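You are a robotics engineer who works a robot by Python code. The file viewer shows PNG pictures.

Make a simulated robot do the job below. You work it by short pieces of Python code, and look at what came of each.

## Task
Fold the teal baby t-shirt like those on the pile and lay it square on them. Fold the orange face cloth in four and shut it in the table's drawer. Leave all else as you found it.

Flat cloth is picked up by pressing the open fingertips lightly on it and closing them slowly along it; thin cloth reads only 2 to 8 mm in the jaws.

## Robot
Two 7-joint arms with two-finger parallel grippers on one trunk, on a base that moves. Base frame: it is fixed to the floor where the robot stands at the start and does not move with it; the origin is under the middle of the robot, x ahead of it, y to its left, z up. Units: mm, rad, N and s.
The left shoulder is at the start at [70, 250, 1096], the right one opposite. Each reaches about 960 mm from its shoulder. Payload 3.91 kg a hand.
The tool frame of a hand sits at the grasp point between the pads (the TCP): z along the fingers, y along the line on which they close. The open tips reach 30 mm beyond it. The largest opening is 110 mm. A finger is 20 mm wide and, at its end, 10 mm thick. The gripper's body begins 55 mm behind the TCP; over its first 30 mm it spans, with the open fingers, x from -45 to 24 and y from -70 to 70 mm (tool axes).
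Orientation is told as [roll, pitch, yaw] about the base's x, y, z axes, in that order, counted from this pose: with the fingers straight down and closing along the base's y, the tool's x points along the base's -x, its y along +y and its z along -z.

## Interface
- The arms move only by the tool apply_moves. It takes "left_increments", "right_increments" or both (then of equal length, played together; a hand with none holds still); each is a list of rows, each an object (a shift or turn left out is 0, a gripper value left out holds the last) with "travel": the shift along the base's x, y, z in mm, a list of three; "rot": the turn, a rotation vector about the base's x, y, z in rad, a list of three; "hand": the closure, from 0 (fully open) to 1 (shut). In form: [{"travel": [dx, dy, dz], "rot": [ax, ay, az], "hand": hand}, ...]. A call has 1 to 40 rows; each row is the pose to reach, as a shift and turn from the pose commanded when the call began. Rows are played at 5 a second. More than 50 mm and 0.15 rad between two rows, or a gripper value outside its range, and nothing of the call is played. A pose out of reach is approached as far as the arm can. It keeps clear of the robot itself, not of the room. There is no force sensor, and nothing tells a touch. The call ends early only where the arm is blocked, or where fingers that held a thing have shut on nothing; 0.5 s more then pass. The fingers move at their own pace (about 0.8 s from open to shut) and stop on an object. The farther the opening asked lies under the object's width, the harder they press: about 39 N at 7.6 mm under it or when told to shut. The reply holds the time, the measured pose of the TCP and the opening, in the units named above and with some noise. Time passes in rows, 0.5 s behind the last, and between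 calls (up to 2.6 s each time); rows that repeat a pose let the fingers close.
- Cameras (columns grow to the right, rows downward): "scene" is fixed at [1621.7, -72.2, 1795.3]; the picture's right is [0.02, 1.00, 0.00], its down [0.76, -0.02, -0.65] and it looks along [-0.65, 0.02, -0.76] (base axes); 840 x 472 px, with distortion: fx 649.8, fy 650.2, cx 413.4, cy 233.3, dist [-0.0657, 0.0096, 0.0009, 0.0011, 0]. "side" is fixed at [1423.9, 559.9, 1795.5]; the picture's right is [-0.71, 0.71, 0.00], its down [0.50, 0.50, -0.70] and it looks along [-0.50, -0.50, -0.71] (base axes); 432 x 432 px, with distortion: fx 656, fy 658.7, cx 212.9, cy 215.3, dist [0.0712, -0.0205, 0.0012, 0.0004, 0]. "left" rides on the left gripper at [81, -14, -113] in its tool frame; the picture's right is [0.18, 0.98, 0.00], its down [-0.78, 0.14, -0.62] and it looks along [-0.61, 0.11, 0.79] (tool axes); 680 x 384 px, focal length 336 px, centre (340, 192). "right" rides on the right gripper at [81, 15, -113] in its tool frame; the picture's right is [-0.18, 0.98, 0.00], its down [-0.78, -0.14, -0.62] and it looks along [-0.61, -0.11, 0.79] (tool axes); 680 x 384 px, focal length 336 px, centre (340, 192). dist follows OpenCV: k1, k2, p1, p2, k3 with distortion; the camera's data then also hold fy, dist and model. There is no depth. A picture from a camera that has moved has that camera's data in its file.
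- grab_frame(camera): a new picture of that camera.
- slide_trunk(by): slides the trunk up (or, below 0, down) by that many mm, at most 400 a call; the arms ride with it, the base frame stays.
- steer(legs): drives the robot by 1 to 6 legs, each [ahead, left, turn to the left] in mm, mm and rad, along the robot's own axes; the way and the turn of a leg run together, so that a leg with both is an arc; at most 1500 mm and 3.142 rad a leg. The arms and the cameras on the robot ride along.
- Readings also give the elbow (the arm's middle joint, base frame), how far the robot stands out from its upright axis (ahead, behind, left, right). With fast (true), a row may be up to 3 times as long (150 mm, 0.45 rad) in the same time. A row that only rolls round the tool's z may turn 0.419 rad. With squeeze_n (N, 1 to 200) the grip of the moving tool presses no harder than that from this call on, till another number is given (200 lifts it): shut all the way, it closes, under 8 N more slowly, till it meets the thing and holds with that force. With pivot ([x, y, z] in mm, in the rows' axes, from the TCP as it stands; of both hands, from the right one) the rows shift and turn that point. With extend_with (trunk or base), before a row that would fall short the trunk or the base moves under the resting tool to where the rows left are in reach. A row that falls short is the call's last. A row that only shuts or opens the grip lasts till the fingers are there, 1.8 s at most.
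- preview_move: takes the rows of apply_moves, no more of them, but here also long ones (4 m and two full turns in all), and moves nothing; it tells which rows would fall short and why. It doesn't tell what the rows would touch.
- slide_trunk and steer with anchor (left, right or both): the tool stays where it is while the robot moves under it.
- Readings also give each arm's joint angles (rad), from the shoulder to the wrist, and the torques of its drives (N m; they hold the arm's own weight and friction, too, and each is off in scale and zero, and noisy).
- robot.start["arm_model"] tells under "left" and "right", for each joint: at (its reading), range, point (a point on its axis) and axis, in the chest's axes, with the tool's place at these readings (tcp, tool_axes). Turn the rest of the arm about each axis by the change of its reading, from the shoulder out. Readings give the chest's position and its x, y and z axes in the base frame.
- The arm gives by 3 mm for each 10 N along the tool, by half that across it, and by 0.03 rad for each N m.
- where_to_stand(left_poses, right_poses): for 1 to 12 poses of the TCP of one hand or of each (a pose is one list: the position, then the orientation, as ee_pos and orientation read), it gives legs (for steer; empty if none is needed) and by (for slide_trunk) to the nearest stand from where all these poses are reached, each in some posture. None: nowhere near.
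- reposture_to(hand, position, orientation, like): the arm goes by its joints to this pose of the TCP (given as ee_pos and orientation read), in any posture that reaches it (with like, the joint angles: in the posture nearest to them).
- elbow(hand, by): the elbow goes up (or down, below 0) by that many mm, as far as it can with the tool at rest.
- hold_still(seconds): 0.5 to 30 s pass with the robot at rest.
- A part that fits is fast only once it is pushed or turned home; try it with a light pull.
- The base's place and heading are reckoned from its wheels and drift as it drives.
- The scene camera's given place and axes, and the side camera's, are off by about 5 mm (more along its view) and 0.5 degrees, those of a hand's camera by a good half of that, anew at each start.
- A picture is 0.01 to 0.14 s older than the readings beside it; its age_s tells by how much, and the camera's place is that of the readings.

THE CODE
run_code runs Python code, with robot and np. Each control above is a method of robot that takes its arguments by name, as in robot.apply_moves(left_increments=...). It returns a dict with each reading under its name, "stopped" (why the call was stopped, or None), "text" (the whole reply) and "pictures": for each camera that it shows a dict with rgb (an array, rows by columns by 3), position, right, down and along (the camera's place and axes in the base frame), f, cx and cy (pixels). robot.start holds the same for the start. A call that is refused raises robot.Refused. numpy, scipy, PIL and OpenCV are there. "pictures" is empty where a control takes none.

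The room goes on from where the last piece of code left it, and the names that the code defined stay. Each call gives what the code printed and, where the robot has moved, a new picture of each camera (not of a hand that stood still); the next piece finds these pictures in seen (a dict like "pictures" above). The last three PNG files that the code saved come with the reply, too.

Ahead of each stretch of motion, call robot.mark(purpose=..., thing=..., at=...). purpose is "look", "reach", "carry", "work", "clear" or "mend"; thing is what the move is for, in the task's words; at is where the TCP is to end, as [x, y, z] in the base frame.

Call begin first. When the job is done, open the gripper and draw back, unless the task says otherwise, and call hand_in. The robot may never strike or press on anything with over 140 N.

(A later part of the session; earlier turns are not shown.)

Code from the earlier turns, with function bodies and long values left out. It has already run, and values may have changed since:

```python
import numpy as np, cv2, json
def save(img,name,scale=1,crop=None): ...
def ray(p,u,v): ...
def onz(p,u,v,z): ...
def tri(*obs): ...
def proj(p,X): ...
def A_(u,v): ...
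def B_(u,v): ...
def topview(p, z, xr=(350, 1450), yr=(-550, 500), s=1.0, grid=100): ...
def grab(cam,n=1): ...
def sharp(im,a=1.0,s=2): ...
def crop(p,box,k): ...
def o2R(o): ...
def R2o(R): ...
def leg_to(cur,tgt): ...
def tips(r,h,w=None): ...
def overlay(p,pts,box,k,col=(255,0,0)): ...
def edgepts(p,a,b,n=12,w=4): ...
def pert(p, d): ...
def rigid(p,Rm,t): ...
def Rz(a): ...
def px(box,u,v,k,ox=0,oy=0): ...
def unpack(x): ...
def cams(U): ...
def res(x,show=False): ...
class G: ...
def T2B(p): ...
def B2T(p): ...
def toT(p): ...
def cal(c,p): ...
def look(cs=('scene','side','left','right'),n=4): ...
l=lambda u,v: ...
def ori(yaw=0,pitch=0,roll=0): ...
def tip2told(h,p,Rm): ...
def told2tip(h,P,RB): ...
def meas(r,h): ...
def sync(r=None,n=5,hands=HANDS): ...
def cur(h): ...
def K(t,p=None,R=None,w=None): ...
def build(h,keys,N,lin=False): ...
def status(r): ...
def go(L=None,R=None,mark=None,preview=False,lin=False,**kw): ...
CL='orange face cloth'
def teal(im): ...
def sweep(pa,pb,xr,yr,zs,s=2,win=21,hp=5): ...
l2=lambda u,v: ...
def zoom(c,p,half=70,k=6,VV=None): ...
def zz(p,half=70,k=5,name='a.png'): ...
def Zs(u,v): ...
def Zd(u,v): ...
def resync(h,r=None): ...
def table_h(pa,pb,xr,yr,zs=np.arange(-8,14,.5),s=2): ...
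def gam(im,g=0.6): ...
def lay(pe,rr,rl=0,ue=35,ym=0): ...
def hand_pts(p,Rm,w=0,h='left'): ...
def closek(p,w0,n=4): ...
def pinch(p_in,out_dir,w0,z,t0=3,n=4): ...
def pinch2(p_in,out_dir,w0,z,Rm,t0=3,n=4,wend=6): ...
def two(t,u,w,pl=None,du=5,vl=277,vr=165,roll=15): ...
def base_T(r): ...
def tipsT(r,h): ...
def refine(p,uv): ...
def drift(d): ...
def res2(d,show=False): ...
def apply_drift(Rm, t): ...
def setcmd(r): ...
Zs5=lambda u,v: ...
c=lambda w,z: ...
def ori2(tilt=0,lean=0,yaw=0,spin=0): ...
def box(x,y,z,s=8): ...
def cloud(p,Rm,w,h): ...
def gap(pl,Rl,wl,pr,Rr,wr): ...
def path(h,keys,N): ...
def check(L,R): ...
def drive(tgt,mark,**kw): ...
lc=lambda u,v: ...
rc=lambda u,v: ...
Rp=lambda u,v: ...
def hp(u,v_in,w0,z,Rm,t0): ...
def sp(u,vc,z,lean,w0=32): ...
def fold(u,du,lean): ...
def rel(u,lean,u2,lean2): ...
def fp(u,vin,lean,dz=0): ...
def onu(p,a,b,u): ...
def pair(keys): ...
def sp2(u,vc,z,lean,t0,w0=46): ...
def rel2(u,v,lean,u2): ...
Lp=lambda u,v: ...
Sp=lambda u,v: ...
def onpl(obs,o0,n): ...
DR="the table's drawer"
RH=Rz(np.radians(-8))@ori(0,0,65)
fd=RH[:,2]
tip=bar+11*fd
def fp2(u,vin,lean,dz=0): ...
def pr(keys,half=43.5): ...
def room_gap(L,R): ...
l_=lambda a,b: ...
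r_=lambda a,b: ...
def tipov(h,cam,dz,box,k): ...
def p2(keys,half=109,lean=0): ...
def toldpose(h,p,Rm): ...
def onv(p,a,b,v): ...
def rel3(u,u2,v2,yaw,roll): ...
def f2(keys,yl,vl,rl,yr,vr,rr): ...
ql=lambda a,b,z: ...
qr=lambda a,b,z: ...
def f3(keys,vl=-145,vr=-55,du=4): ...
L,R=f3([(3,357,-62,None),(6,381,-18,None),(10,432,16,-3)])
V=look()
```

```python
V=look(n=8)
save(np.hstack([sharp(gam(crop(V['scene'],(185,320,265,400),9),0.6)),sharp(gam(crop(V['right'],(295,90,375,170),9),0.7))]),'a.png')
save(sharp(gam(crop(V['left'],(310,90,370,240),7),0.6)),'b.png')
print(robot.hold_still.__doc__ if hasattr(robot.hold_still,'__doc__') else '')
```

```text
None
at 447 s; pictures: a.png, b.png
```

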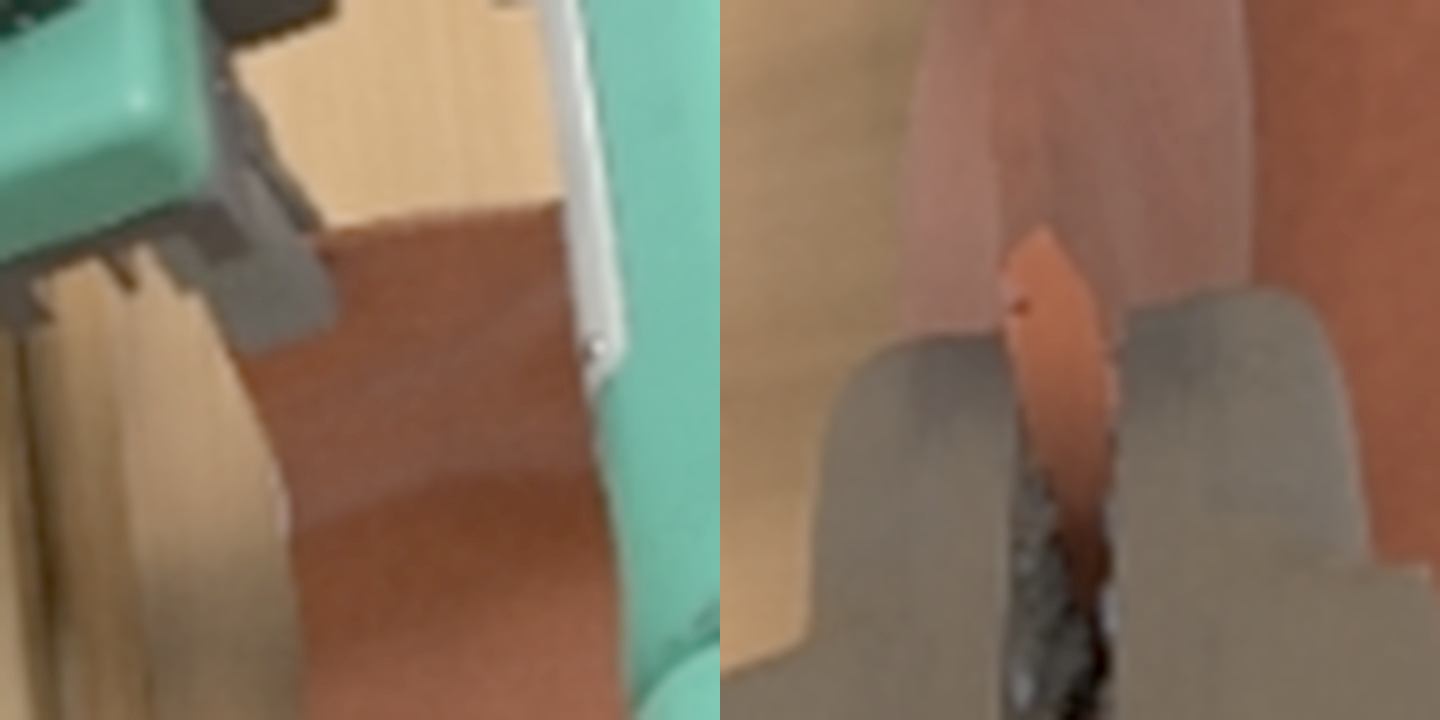

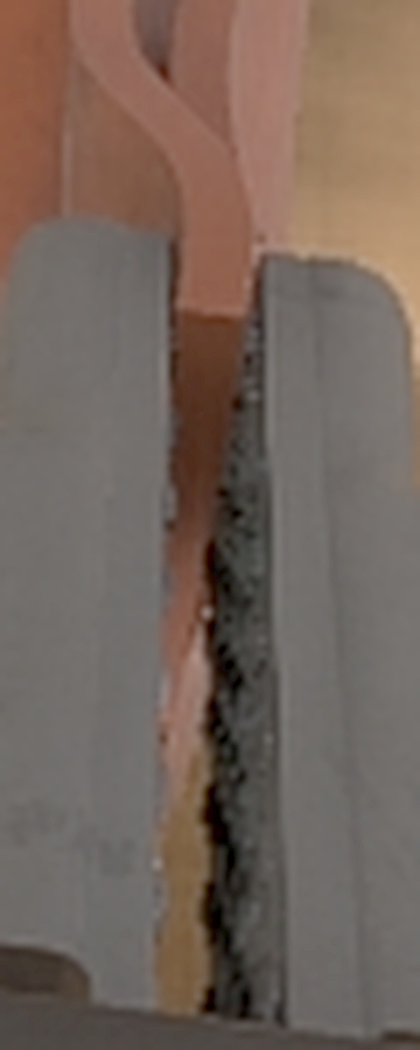

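```python
L,R=f3([(3,472,14,3),(7,520,-20,11),(10,544,-54,16),(12,551,-71,18)],vl=-149,vr=-59,du=9)
room_gap(L,R)
assert check(L,R)
r=go(L,R,mark=('work',CL,'left'))
V=look()
save(np.hstack([sharp(gam(crop(V[c],(140,0,540,220),2),0.7)) for c in('left','right')]),'a.png')
zz((520,-100,-80),half=60,k=6,name='b.png')
```

```text
[('l', 'top', 113.1, 12), ('l', 'front', 31.4, 12), ('l', 'wall', 23.3, 12), ('l', 'side', 23.8, 12), ('l', 'floor', 17.2, 12), ('r', 'top', 24.1, 12), ('r', 'front', 121.0, 12), ('r', 'wall', 111.8, 12), ('r', 'side', 17.6, 12), ('r', 'floor', 17.2, 12)]
min gap 18.5 at row 12
{'left': array([17.019,  0.035]), 'right': array([18.724,  0.035])}
every row is in reach
left tip [ 546.2 -149.2  -71.1] err [-0.3 -0.2 -0.1] rerr 0.003 w 4.4 q [ 0.78  0.15 -1.69  1.84  0.66 -1.91  1.74] tq [15.4 -1.8  6.3  4.8 -0.1 -0.3  0.1] elb [ 249. -134.  150.]
right tip [555.6 -58.9 -71. ] err [0.1 0.1 0. ] rerr 0.004 w 3.5 q [ 0.9   0.51 -1.56  1.8  -2.    1.13  1.29] tq [18.   0.9  8.2  5.6  0.2 -0.2 -0. ] elb [ 969. -134.  212.]
t 450.1 stopped None chest [ 540. -478.  436.]
at 450 s; pictures: scene, right, left, side, a.png, b.png
```

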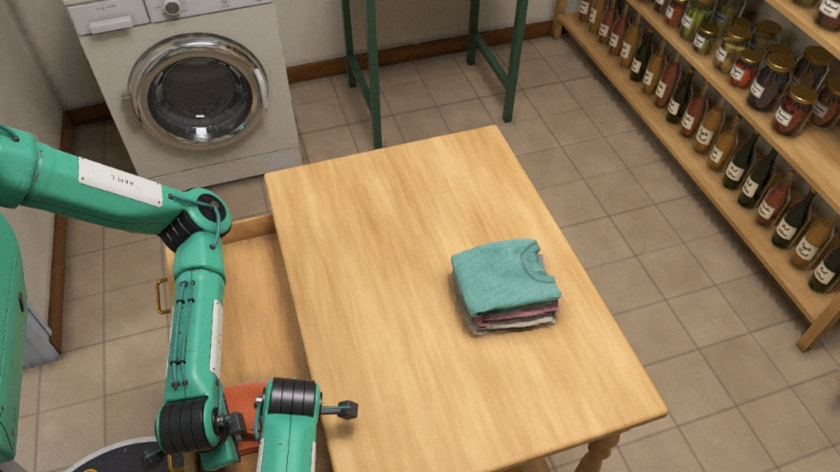

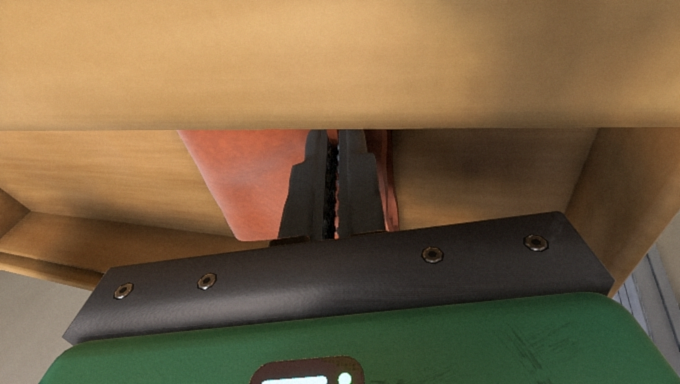

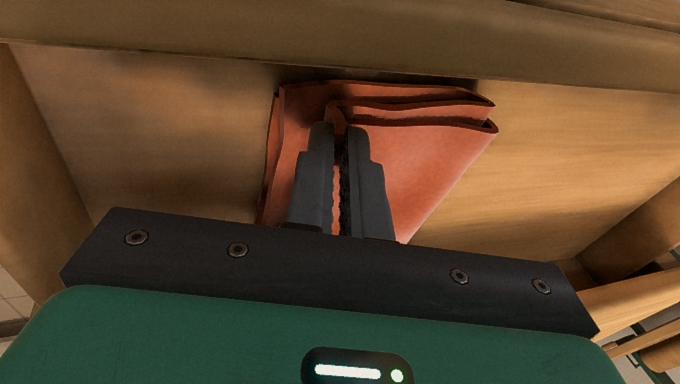

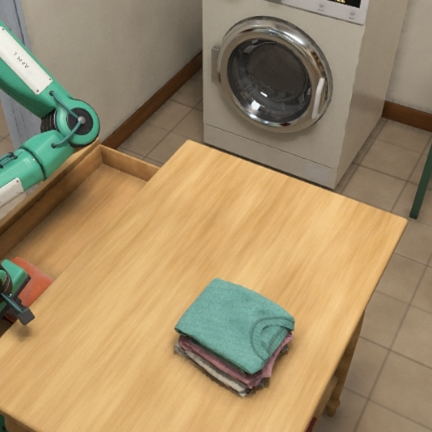

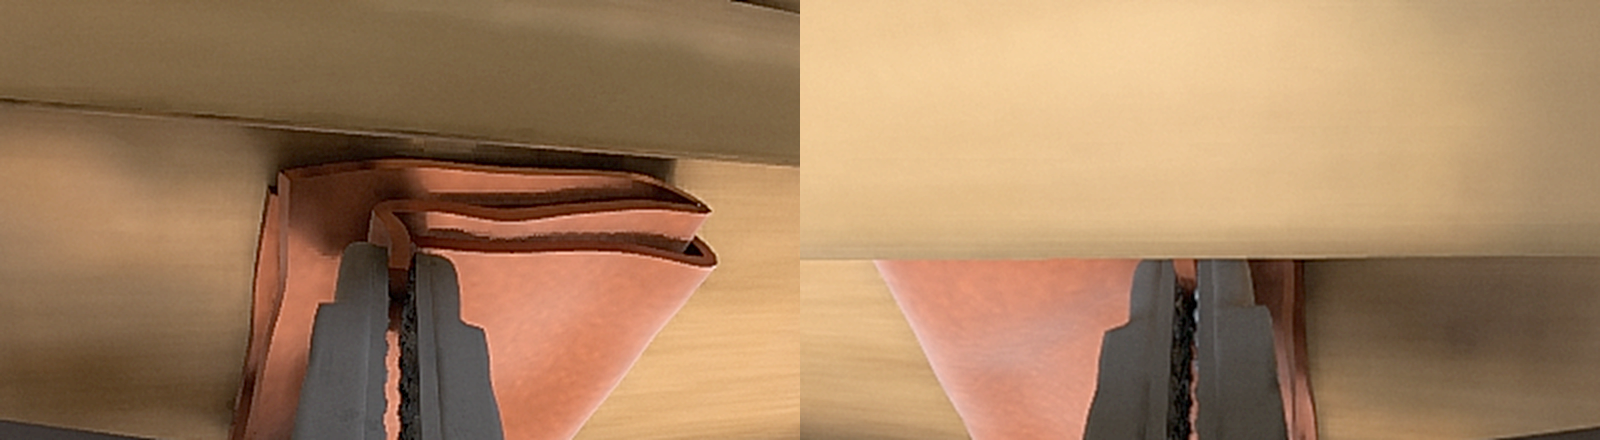

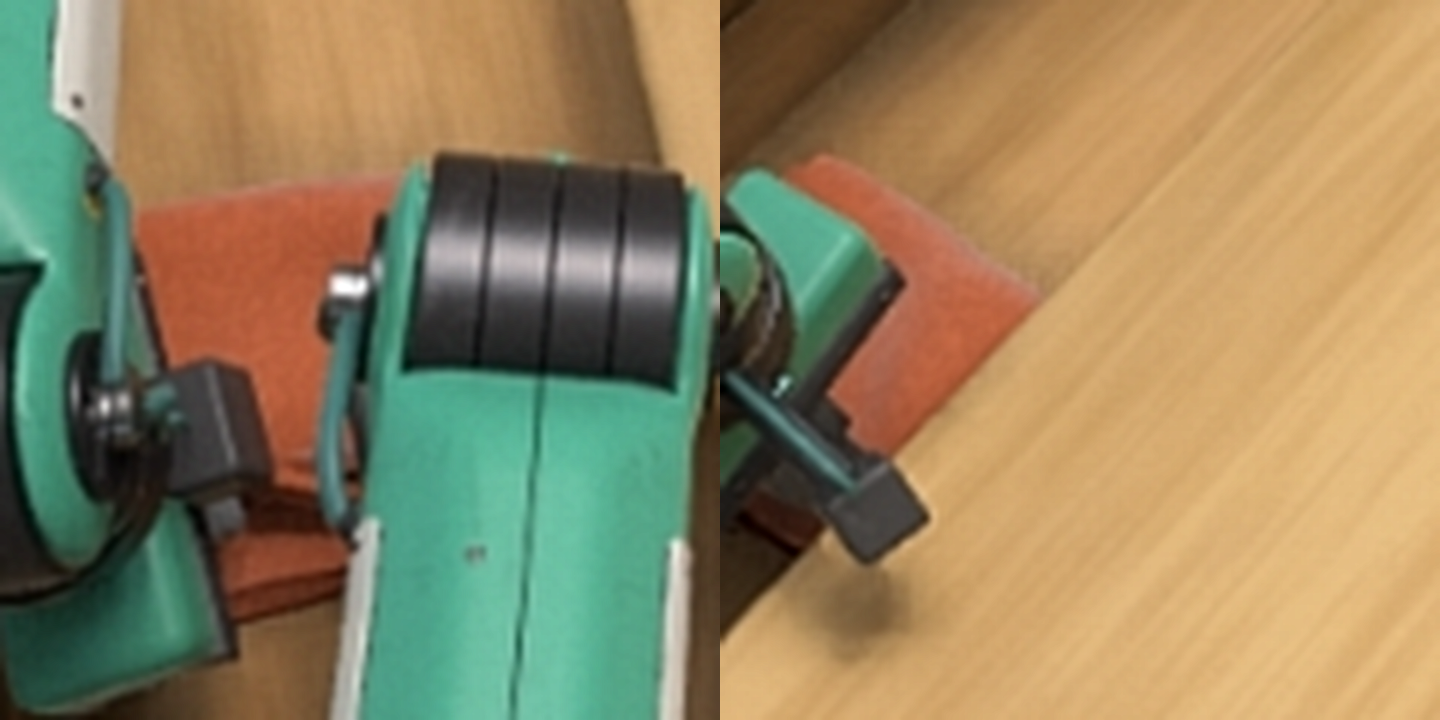

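```python
ql=lambda a,b,z:onz(V['left'],140+(a+.5)/2-.5,(b+.5)/2-.5,z).round(1)
qr=lambda a,b,z:onz(V['right'],140+(a-800+.5)/2-.5,(b+.5)/2-.5,z).round(1)
print('corners',ql(270,190,-91),ql(282,172,-87),'inner fold',ql(711,210,-84),'outer fold',ql(718,262,-82),'fold further',ql(575,438,-83))
print('near edges: L2',ql(420,160,-87),'L3',ql(500,210,-84),'L4',ql(560,240,-81))
print('right cam fold',qr(875,262,-83),qr(970,438,-83),'end',qr(1303,262,-90),qr(1315,430,-90))
print(tri((V['left'],498,130),Zd(825,152)))
```

```text
corners [ 574.1 -161.2  -91. ] [ 572.8 -168.3  -87. ] inner fold [ 448.9 -165.6  -84. ] outer fold [ 435.5 -148.7  -82. ] fold further [445.7 -61.4 -83. ]
near edges: L2 [ 540.9 -173.4  -87. ] L3 [ 516.9 -162.8  -84. ] L4 [ 497.4 -156.2  -81. ]
right cam fold [444.7 -60.  -83. ] [ 430.6 -149.1  -83. ] end [576.6 -66.1 -90. ] [ 573.  -133.8  -90. ]
(array([ 450.5, -157.7,  -70.7]), [0.4, 0.4])
at 450 s; pictures: none, as the robot has not moved
```

```python
L,R=f3([(1,551,-71,None),(3,553,-70,17),(6,563,-42,12),(9,572,-5,8)],vl=-149,vr=-59,du=9)
for ks in (L,R):
    ks[0]=K(1,ks[0][1],None,0);ks[1]=K(3,ks[1][1],ks[1][2],24)
room_gap(L,R)
assert check(L,R)
r=go(L,R,mark=('clear',CL,'left'))
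V=look()
save(np.hstack([sharp(gam(crop(V[c],(200,0,560,220),2),0.7)) for c in('left','right')]),'a.png')
zz((520,-100,-80),half=60,k=6,name='b.png')
```

```text
[('l', 'top', 113.2, 1), ('l', 'front', 31.4, 1), ('l', 'wall', 23.6, 1), ('l', 'side', 24.4, 1), ('l', 'floor', 14.9, 3), ('r', 'top', 24.1, 1), ('r', 'front', 121.1, 1), ('r', 'wall', 111.9, 1), ('r', 'side', 18.3, 1), ('r', 'floor', 14.9, 3)]
min gap 18.5 at row 1
{'left': array([15.849,  0.029]), 'right': array([15.849,  0.029])}
every row is in reach
left tip [ 566.9 -149.4   -4.9] err [-0.6 -0.4  0.1] rerr 0.003 w 23.9 q [ 0.98  0.17 -1.73  2.01  0.84 -1.78  1.88] tq [17.4 -2.3  6.9  3.9 -0.1 -0.2  0.1] elb [242. -83. 211.]
right tip [576.7 -58.8  -4.9] err [0.2 0.2 0.1] rerr 0.004 w 23.9 q [ 1.03  0.5  -1.55  1.91 -1.95  1.38  1.41] tq [18.4  0.4  8.4  4.9  0.2 -0.1 -0. ] elb [ 966. -105.  250.]
t 452.4 stopped None chest [ 540. -478.  436.]
at 452 s; pictures: scene, right, left, side, a.png, b.png
```

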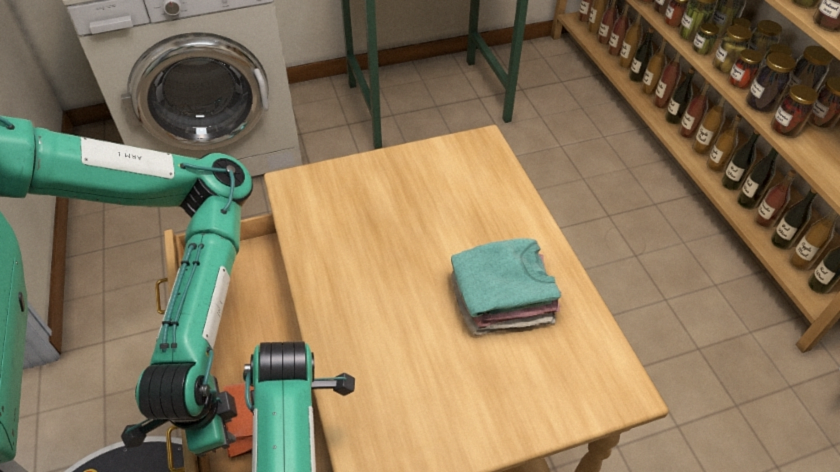

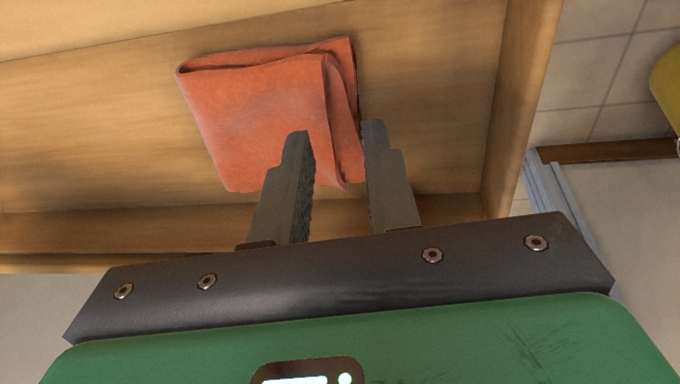

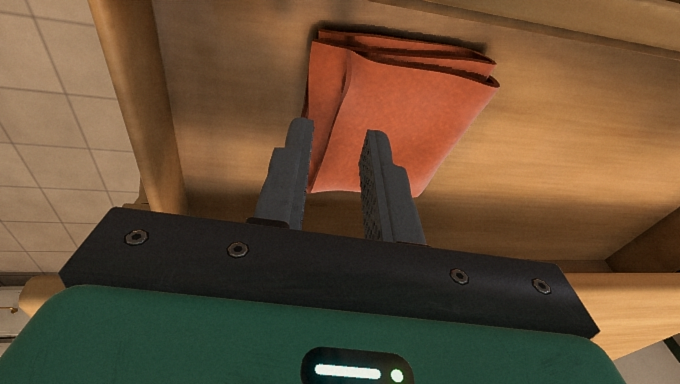

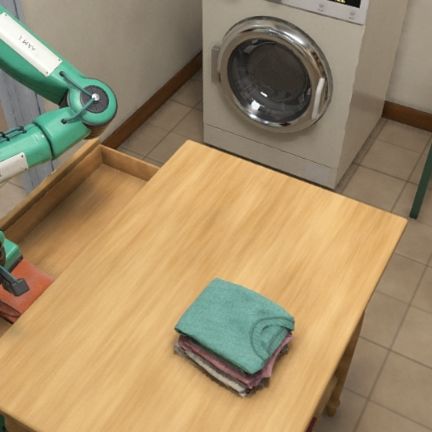

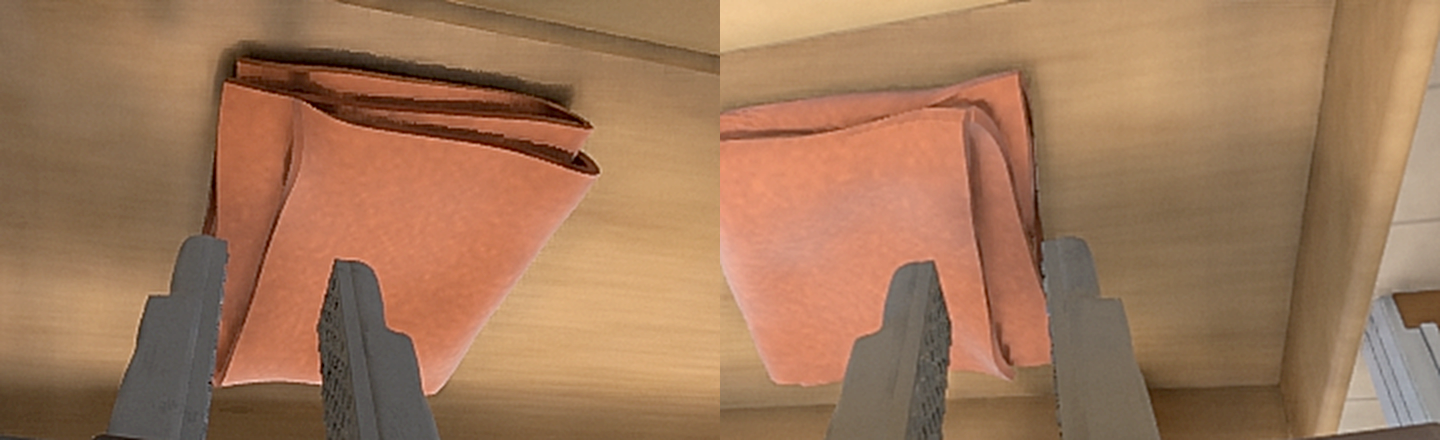

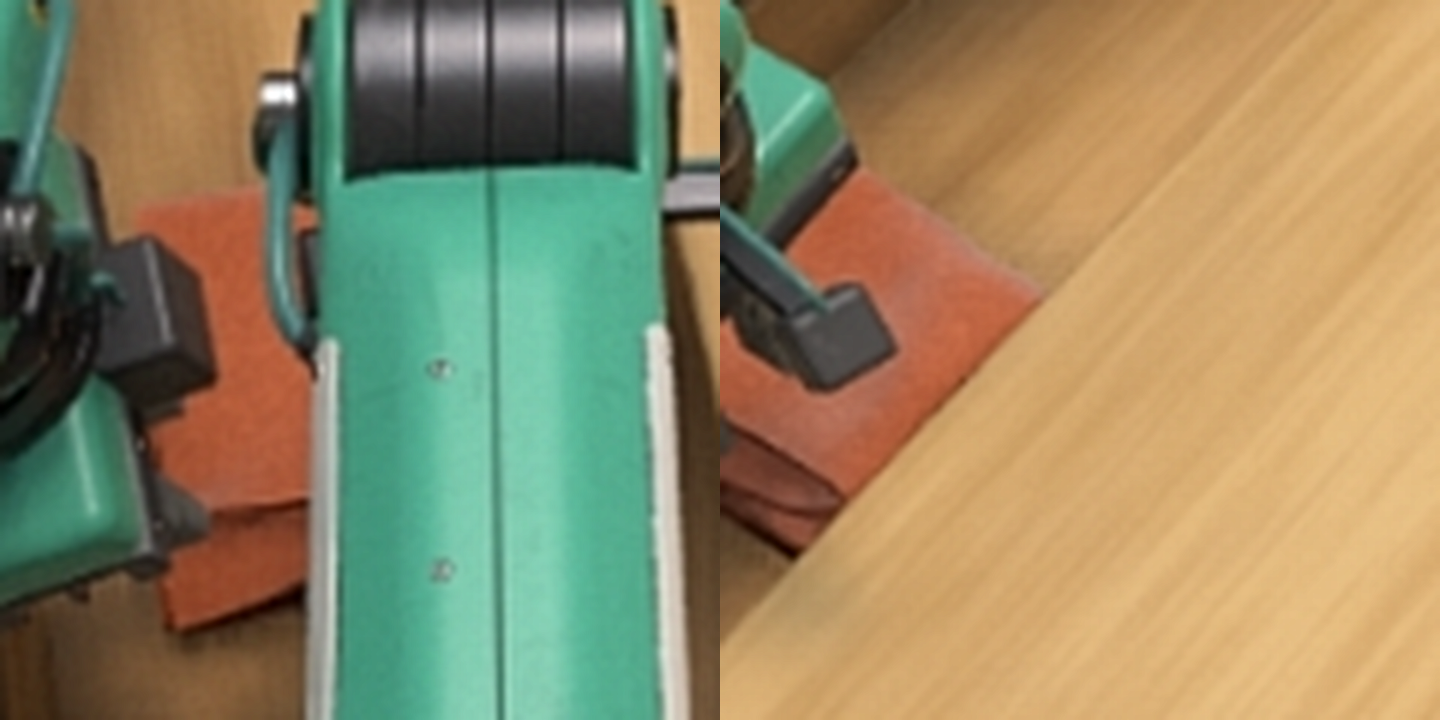

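```python
V=look(n=10)
save(sharp(gam(crop(V['left'],(290,15,430,205),6),0.7),.8,4),'a.png')
save(sharp(gam(crop(V['right'],(270,25,400,205),6),0.75),.8,4),'b.png')
save(np.hstack([sharp(gam(crop(V['side'],(0,285,45,330),14),0.7),.6,8),sharp(gam(crop(V['scene'],(218,420,263,465),14),0.7),.6,8)]),'c.png')
```

```text
at 452 s; pictures: a.png, b.png, c.png
```

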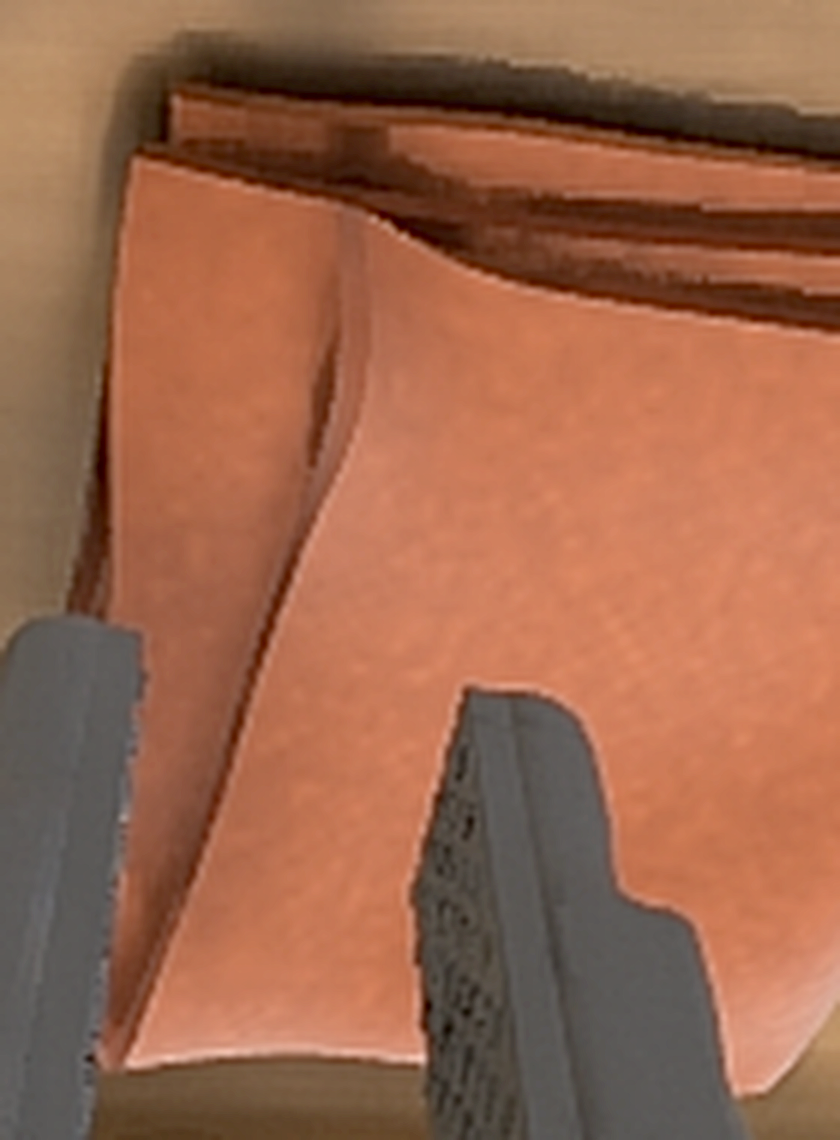

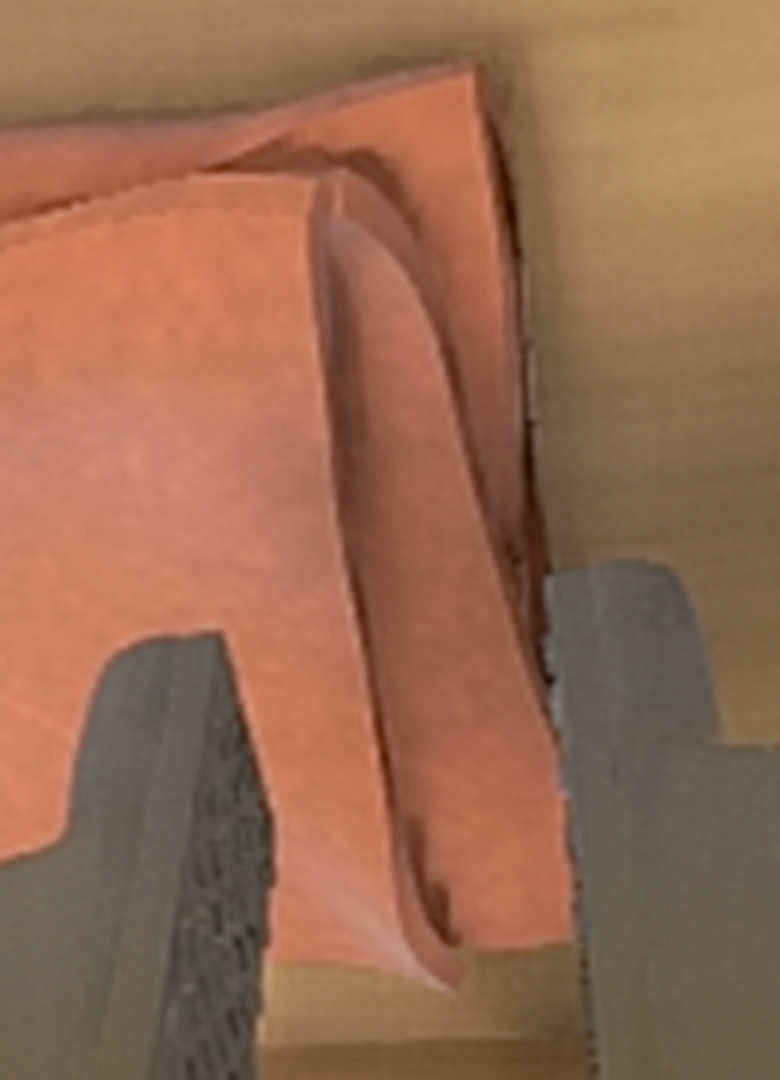

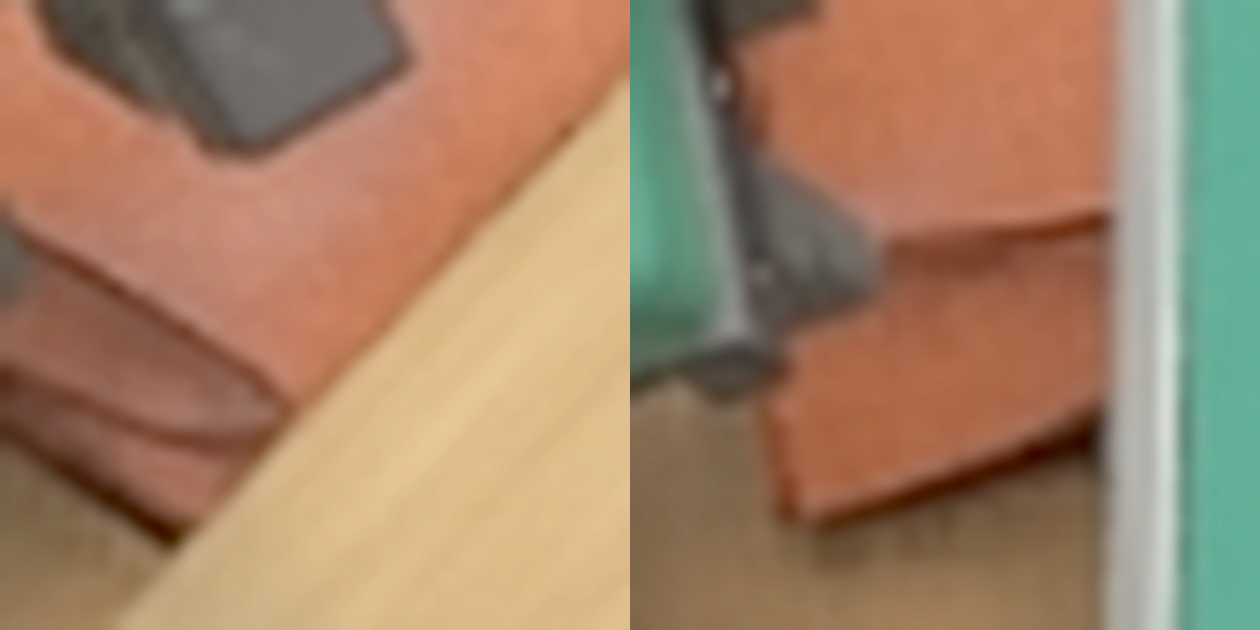

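```python
l_=lambda a,b:(V['left'],290+(a+.5)/6-.5,15+(b+.5)/6-.5)
r_=lambda a,b:(V['right'],270+(a+.5)/6-.5,25+(b+.5)/6-.5)
print('top near corner',tri(l_(355,210),r_(458,990)))
print('top far corner',tri(l_(120,1065),r_(325,185)))
print('L3 near corner',tri(l_(133,155),(V['scene'],218+(805-630)/14,420+520/14)),onz(*l_(133,155),-84).round(1))
print('L2 near corner',onz(*l_(175,95),-87).round(1))
print('low far corner',onz(*r_(475,65),-84).round(1))
print('fold near',tri((V['left'],500,86),(V['right'],228,191)),'fold far',tri((V['left'],416,197),(V['right'],176,72)))
```

```text
top near corner (array([ 553.9, -164.6,  -76.1]), [0.8, 0.8])
top far corner (array([562.4, -44.5, -70.6]), [0.5, 0.5])
L3 near corner (array([ 577.6, -163.4,  -86.7]), [1.7, 1.7]) [ 576.5 -163.5  -84. ]
L2 near corner [ 572.8 -168.8  -87. ]
low far corner [577.3 -40.5 -84. ]
fold near (array([ 445. , -156.7,  -74.6]), [0.2, 0.2]) fold far (array([462.9, -42.3, -73.5]), [0.5, 0.5])
at 452 s; pictures: none, as the robot has not moved
```

```python
print(tip,fd,np.round(RH,2))
g=np.array(tip)+[0,-255,0]
L1=[K(4,(562,-150,20)),K(10,(556,-205,42),ori(30,-8,42)),K(17,(548,-268,22),RH,30),K(21,tuple(g-22*np.array(fd)+[0,0,6])),K(24,tuple(g))]
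R1=[K(5,(600,-62,45)),K(16,(770,-110,130),ori(-20,10,15),60)]
room_gap(L1,R1);print(check(L1,R1))
L2=L1+[K(39,tuple(tip))]
q=go(L2,R1,preview=True)
# handle as seen now
save(sharp(crop(V['scene'],(140,400,220,472),10)),'a.png')
```

```text
[547.3875   5.3724 -69.6488] [ 0.1261  0.8975 -0.4226] [[-0.99  0.06  0.13]
 [ 0.14  0.42  0.9 ]
 [ 0.    0.91 -0.42]]
[('l', 'top', 135.5, 3), ('l', 'front', 5.4, 24), ('l', 'wall', 24.4, 24), ('l', 'side', 74.4, 1), ('l', 'floor', 42.6, 24), ('r', 'top', 46.1, 2), ('r', 'front', 142.9, 2), ('r', 'wall', 132.9, 1), ('r', 'side', 63.8, 1), ('r', 'floor', 87.5, 1)]
min gap 22.9 at row 1
{'left': array([24.108,  0.122]), 'right': array([24.777,  0.084])}
left hand would fall short: row 8, 9, 10, 11, 12, 13, 14, 15, 16, 17, 18, 19, 20, 21, 22, 23, 24 (row 8: the arm would meet the robot's body; short by 11.0 mm and 0.105 rad; another posture of the arm reaches the last pose; with extend_with the robot looks for a place from which the rows are in reach)
right hand would fall short: row 15, 16, 17, 18, 19, 20, 21, 22, 23, 24 (row 15: joint 4 at its end (1 is at the shoulder); short by 12.0 mm and 0.087 rad; the last pose is in reach with the trunk moved by 50.0 mm; with extend_with the robot looks for a place from which the rows are in reach)
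False
{'left': array([24.108,  0.122]), 'right': array([24.777,  0.084])}
left hand would fall short: row 8, 9, 10, 11, 12, 13, 14, 15, 16, 17, 18, 19, 20, 21, 22, 23, 24, 25, 26, 27, 28, 29, 30 (row 8: the arm would meet the robot's body; short by 11.0 mm and 0.105 rad; another posture of the arm reaches the last pose; with extend_with the robot looks for a place from which the rows are in reach)
right hand would fall short: row 15, 16, 17, 18, 19, 20, 21, 22, 23, 24, 25, 26, 27, 28, 29, 30, 31, 32, 33, 34, 35, 36, 37, 38, 39 (row 15: joint 4 at its end (1 is at the shoulder); short by 12.0 mm and 0.087 rad; the last pose is in reach with the trunk moved by 50.0 mm; with extend_with the robot looks for a place from which the rows are in reach)
at 452 s; pictures: scene, side, a.png
```

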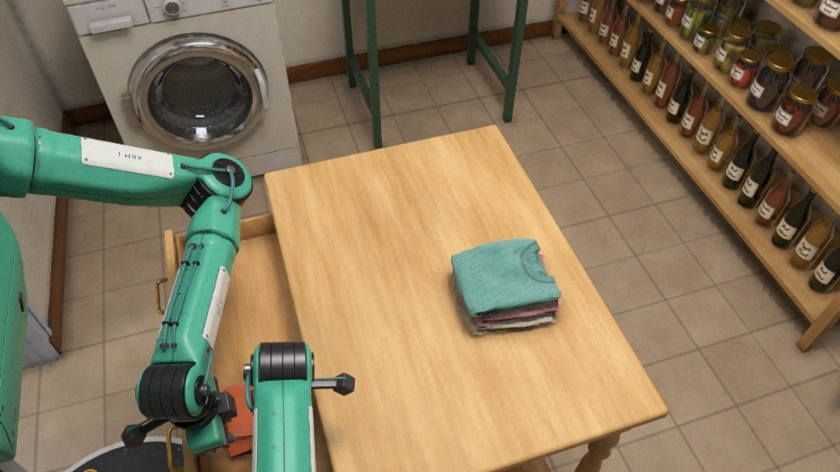

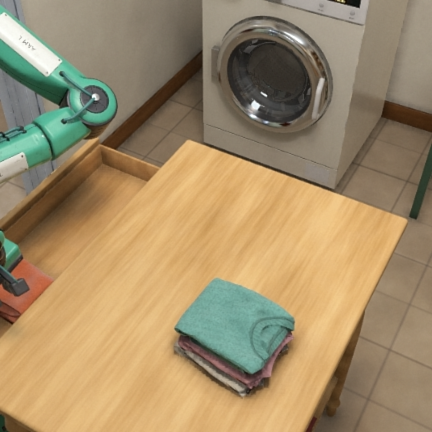

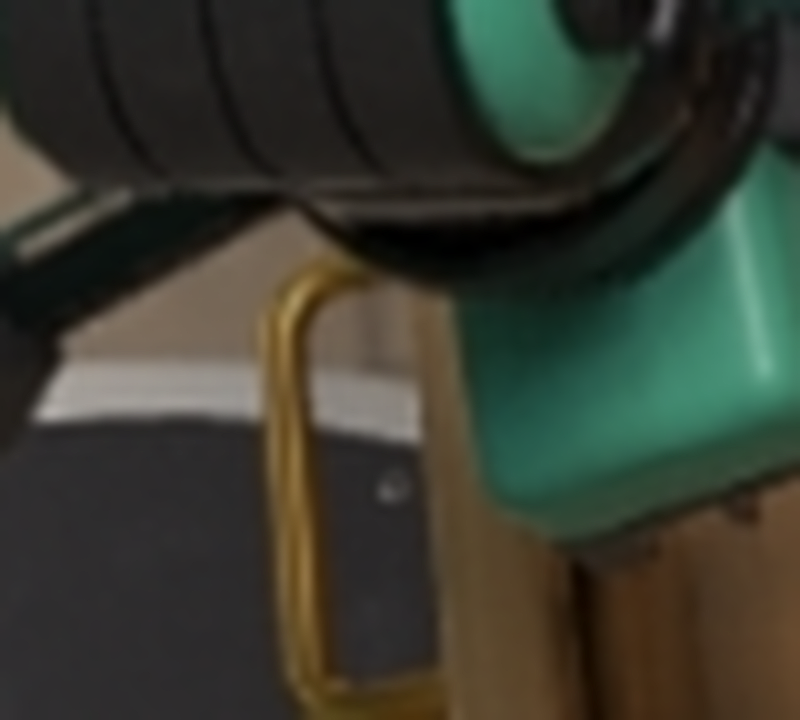

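```python
import io,contextlib
def quiet(L,R):
    with contextlib.redirect_stdout(io.StringIO()):
        q=go(L,R,preview=True)
    return q['text'][:230]
for R1 in ([K(5,(600,-62,45)),K(16,(760,-60,110),ori(-30,10,5),60)],[K(5,(600,-62,45)),K(16,(860,-60,100),ori(-30,10,5),60)]):
    print(quiet(None,R1))
for u in (380,420,450):
  for roll,yaw in ((55,-8),(65,-8),(65,-20),(72,-10)):
    RP=Rz(np.radians(yaw))@ori(0,0,roll)
    L1=[K(4,(555,-152,18)),K(10,((550+u)/2,-185,36),ori(35,-6,38)),K(17,(u+5,-256,8),RP,0),K(22,(u,-246,-62)),K(36,(u,20,-66))]
    print(u,roll,yaw,quiet(L1,R1))
```

```text
every row is in reach
every row is in reach
380 55 -8 left hand would fall short: row 9, 10, 11, 12, 13, 14, 15, 16, 17, 18, 19, 20, 21, 22, 23 (row 9: the arm would meet the robot's body; short by 12.0 mm and 0.07 rad; another posture of the arm reaches the last pose; with extend_wi
380 65 -8 left hand would fall short: row 9, 10, 11, 12, 13, 14, 15, 16, 17, 18, 19, 20, 21, 22, 23, 24 (row 9: the arm would meet the robot's body; short by 12.0 mm and 0.07 rad; another posture of the arm reaches the last pose; with exten
380 65 -20 left hand would fall short: row 9, 10, 11, 12, 13, 14, 15, 16, 17, 18, 19, 20, 21, 22, 23, 24 (row 9: the arm would meet the robot's body; short by 12.0 mm and 0.07 rad; another posture of the arm reaches the last pose; with exten
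380 72 -10 left hand would fall short: row 9, 10, 11, 12, 13, 14, 15, 16, 17, 18, 19, 20, 21, 22, 23, 24, 25 (row 9: the arm would meet the robot's body; short by 12.0 mm and 0.07 rad; another posture of the arm reaches the last pose; with e
420 55 -8 left hand would fall short: row 9, 10, 11, 12, 13, 14, 15, 16, 17, 18, 19, 20, 21, 22, 23 (row 9: the arm would meet the robot's body; short by 9.0 mm and 0.07 rad; another posture of the arm reaches the last pose; with extend_wit
420 65 -8 left hand would fall short: row 9, 10, 11, 12, 13, 14, 15, 16, 17, 18, 19, 20, 21, 22, 23, 24, 25, 26 (row 9: the arm would meet the robot's body; short by 9.0 mm and 0.07 rad; another posture of the arm reaches the last pose; wit
420 65 -20 left hand would fall short: row 9, 10, 11, 12, 13, 14, 15, 16, 17, 18, 19, 20, 21, 22, 23, 24 (row 9: the arm would meet the robot's body; short by 9.0 mm and 0.07 rad; another posture of the arm reaches the last pose; with extend
420 72 -10 left hand would fall short: row 9, 10, 11, 12, 13, 14, 15, 16, 17, 18, 19, 20, 21, 22, 23, 24, 25, 26, 27, 28 (row 9: the arm would meet the robot's body; short by 9.0 mm and 0.07 rad; another posture of the arm reaches the last p
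450 55 -8 left hand would fall short: row 9, 10, 11, 12, 13, 14, 15, 16, 17, 18, 19, 20, 21, 22, 23, 24 (row 9: the arm would meet the robot's body; short by 8.0 mm and 0.07 rad; another posture of the arm reaches the last pose; with extend
450 65 -8 left hand would fall short: row 9, 10, 11, 12, 13, 14, 15, 16, 17, 18, 19, 20, 21, 22, 23, 24, 25, 26, 27 (row 9: the arm would meet the robot's body; short by 8.0 mm and 0.07 rad; another posture of the arm reaches the last pose;
450 65 -20 left hand would fall short: row 9, 10, 11, 12, 13, 14, 15, 16, 17, 18, 19, 20, 21, 22, 23 (row 9: the arm would meet the robot's body; short by 8.0 mm and 0.07 rad; another posture of the arm reaches the last pose; with extend_wit
450 72 -10 left hand would fall short: row 9, 10, 11, 12, 13, 14, 15, 16, 17, 18, 19, 20, 21, 22, 23, 24, 25, 26, 27, 28, 29 (row 9: the arm would meet the robot's body; short by 8.0 mm and 0.07 rad; another posture of the arm reaches the la
at 452 s; pictures: scene, side
```

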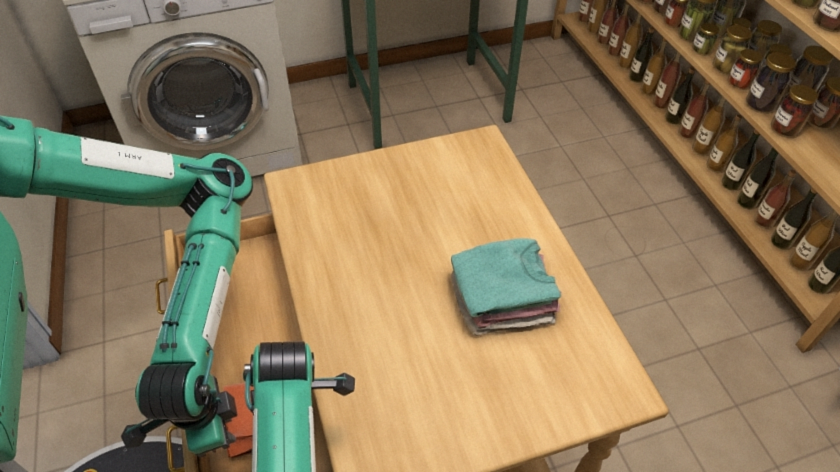

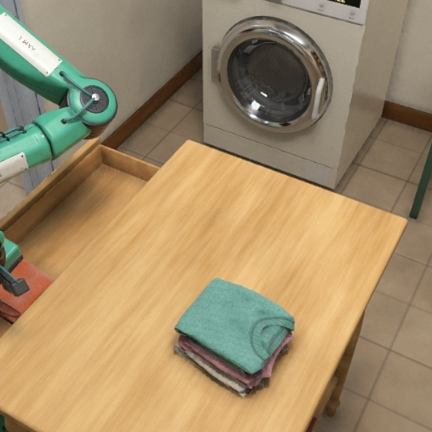

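```python
R1=[K(5,(600,-62,45)),K(16,(760,-60,110),ori(-30,10,5),60)]
import itertools
res_=[]
for u,(roll,yaw),(um,vm,wm,ym,pm,rm) in itertools.product((380,430),((60,-10),(65,-25)),((470,-135,15,10,-15,20),(450,-110,15,10,-10,35),(440,-160,5,10,-20,25),(420,-120,10,0,-10,50))):
    RP=Rz(np.radians(yaw))@ori(0,0,roll)
    L1=[K(4,(545,-146,5)),K(11,(um,vm,wm),ori(ym,pm,rm)),K(19,(u,-252,2),RP,0),K(23,(u,-246,-62)),K(36,(u,20,-66))]
    t=quiet(L1,R1);res_.append((u,roll,yaw,um,vm,rm,t));print(u,roll,yaw,um,vm,rm,t[:170].replace('would fall short',''))
```

```text
380 60 -10 470 -135 20 every row is in reach
380 60 -10 450 -110 35 every row is in reach
380 60 -10 440 -160 25 every row is in reach
380 60 -10 420 -120 50 every row is in reach
380 65 -25 470 -135 20 every row is in reach
380 65 -25 450 -110 35 every row is in reach
380 65 -25 440 -160 25 every row is in reach
380 65 -25 420 -120 50 every row is in reach
430 60 -10 470 -135 20 every row is in reach
430 60 -10 450 -110 35 every row is in reach
430 60 -10 440 -160 25 every row is in reach
430 60 -10 420 -120 50 every row is in reach
430 65 -25 470 -135 20 every row is in reach
430 65 -25 450 -110 35 every row is in reach
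430 65 -25 440 -160 25 every row is in reach
430 65 -25 420 -120 50 every row is in reach
at 452 s; pictures: scene, side
```

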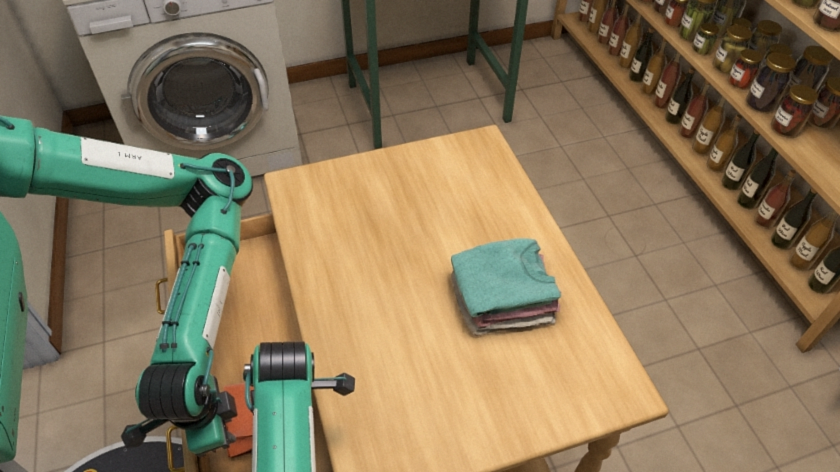

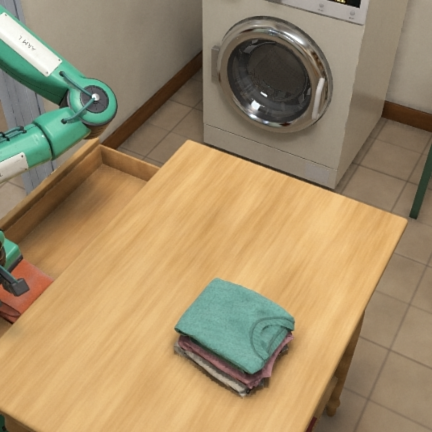

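```python
RP=Rz(np.radians(-10))@ori(0,0,60)
L1=[K(4,(545,-147,8)),K(11,(450,-165,24),ori(10,-18,25)),K(18,(385,-252,10),RP,0),K(23,(380,-247,-62))]
room_gap(L1,R1)
assert check(L1,R1)
r=go(L1,R1,mark=('reach',DR,'left'))
V=look(n=8)
zz((510,-100,-80),half=60,k=6,name='b.png')
```

```text
[('l', 'top', 129.6, 5), ('l', 'front', 7.8, 23), ('l', 'wall', 26.8, 23), ('l', 'side', 75.9, 1), ('l', 'floor', 43.4, 23), ('r', 'top', 46.7, 1), ('r', 'front', 143.4, 2), ('r', 'wall', 133.2, 1), ('r', 'side', 63.9, 1), ('r', 'floor', 87.4, 1)]
min gap 21.7 at row 1
{'left': array([22.18 ,  0.137]), 'right': array([21.614,  0.069])}
left hand would fall short: row 13, 14, 15 (row 13: joint 4 at its end (1 is at the shoulder); short by 11.0 mm and 0.052 rad; another posture of the arm reaches the last pose; with extend_with the robot looks for a place from which the rows are in reach)
Traceback (most recent call last):
  File "code215", line 4, in <module>
    assert check(L1,R1)
           ~~~~~^^^^^^^
AssertionError
at 452 s; pictures: scene, side
```

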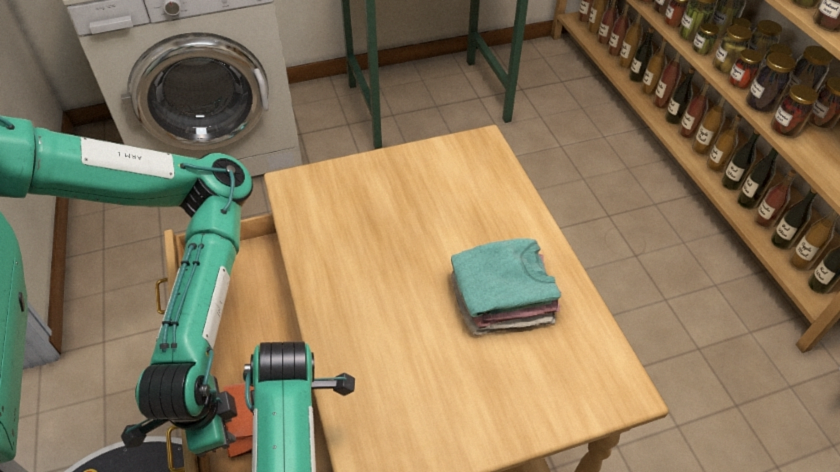

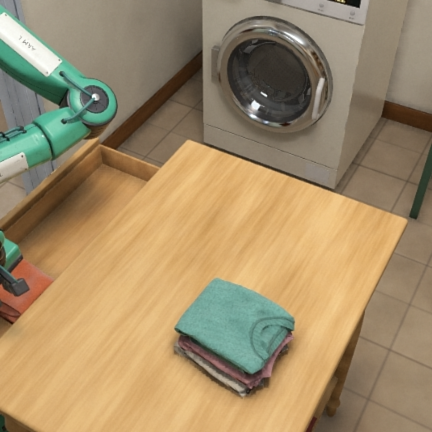

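```python
L1=[K(4,(545,-146,5)),K(11,(455,-145,12),ori(10,-16,28)),K(19,(385,-252,2),RP,0),K(24,(380,-248,-62))]
room_gap(L1,R1)
assert check(L1,R1)
r=go(L1,R1,mark=('reach',DR,'left'))
V=look(n=8)
zz((510,-100,-80),half=60,k=6,name='b.png')
```

```text
[('l', 'top', 127.2, 6), ('l', 'front', 8.8, 24), ('l', 'wall', 27.8, 24), ('l', 'side', 75.8, 1), ('l', 'floor', 44.2, 24), ('r', 'top', 46.7, 1), ('r', 'front', 143.4, 2), ('r', 'wall', 133.2, 1), ('r', 'side', 63.9, 1), ('r', 'floor', 87.4, 1)]
min gap 21.8 at row 1
{'left': array([23.6  ,  0.137]), 'right': array([21.614,  0.069])}
every row is in reach
left tip [ 379.6 -247.7  -62.5] err [-0.4  0.3 -0.5] rerr 0.004 w 0.0 q [ 0.37  0.79 -2.09  2.17 -1.02 -1.61  0.31] tq [ 4.3  5.4  0.7  7.1 -0.5 -0.2  0.2] elb [  19. -311.  158.]
right tip [759.7 -60.4 110. ] err [-0.3 -0.4 -0. ] rerr 0.003 w 59.8 q [ 1.24  1.09 -1.56  2.31 -1.9   1.27  0.19] tq [14.3  3.7  8.1  3.3 -0.1 -0.2  0. ] elb [1135. -221.  371.]
t 457.7 stopped None chest [ 540. -479.  436.]
at 458 s; pictures: scene, right, left, side, b.png
```

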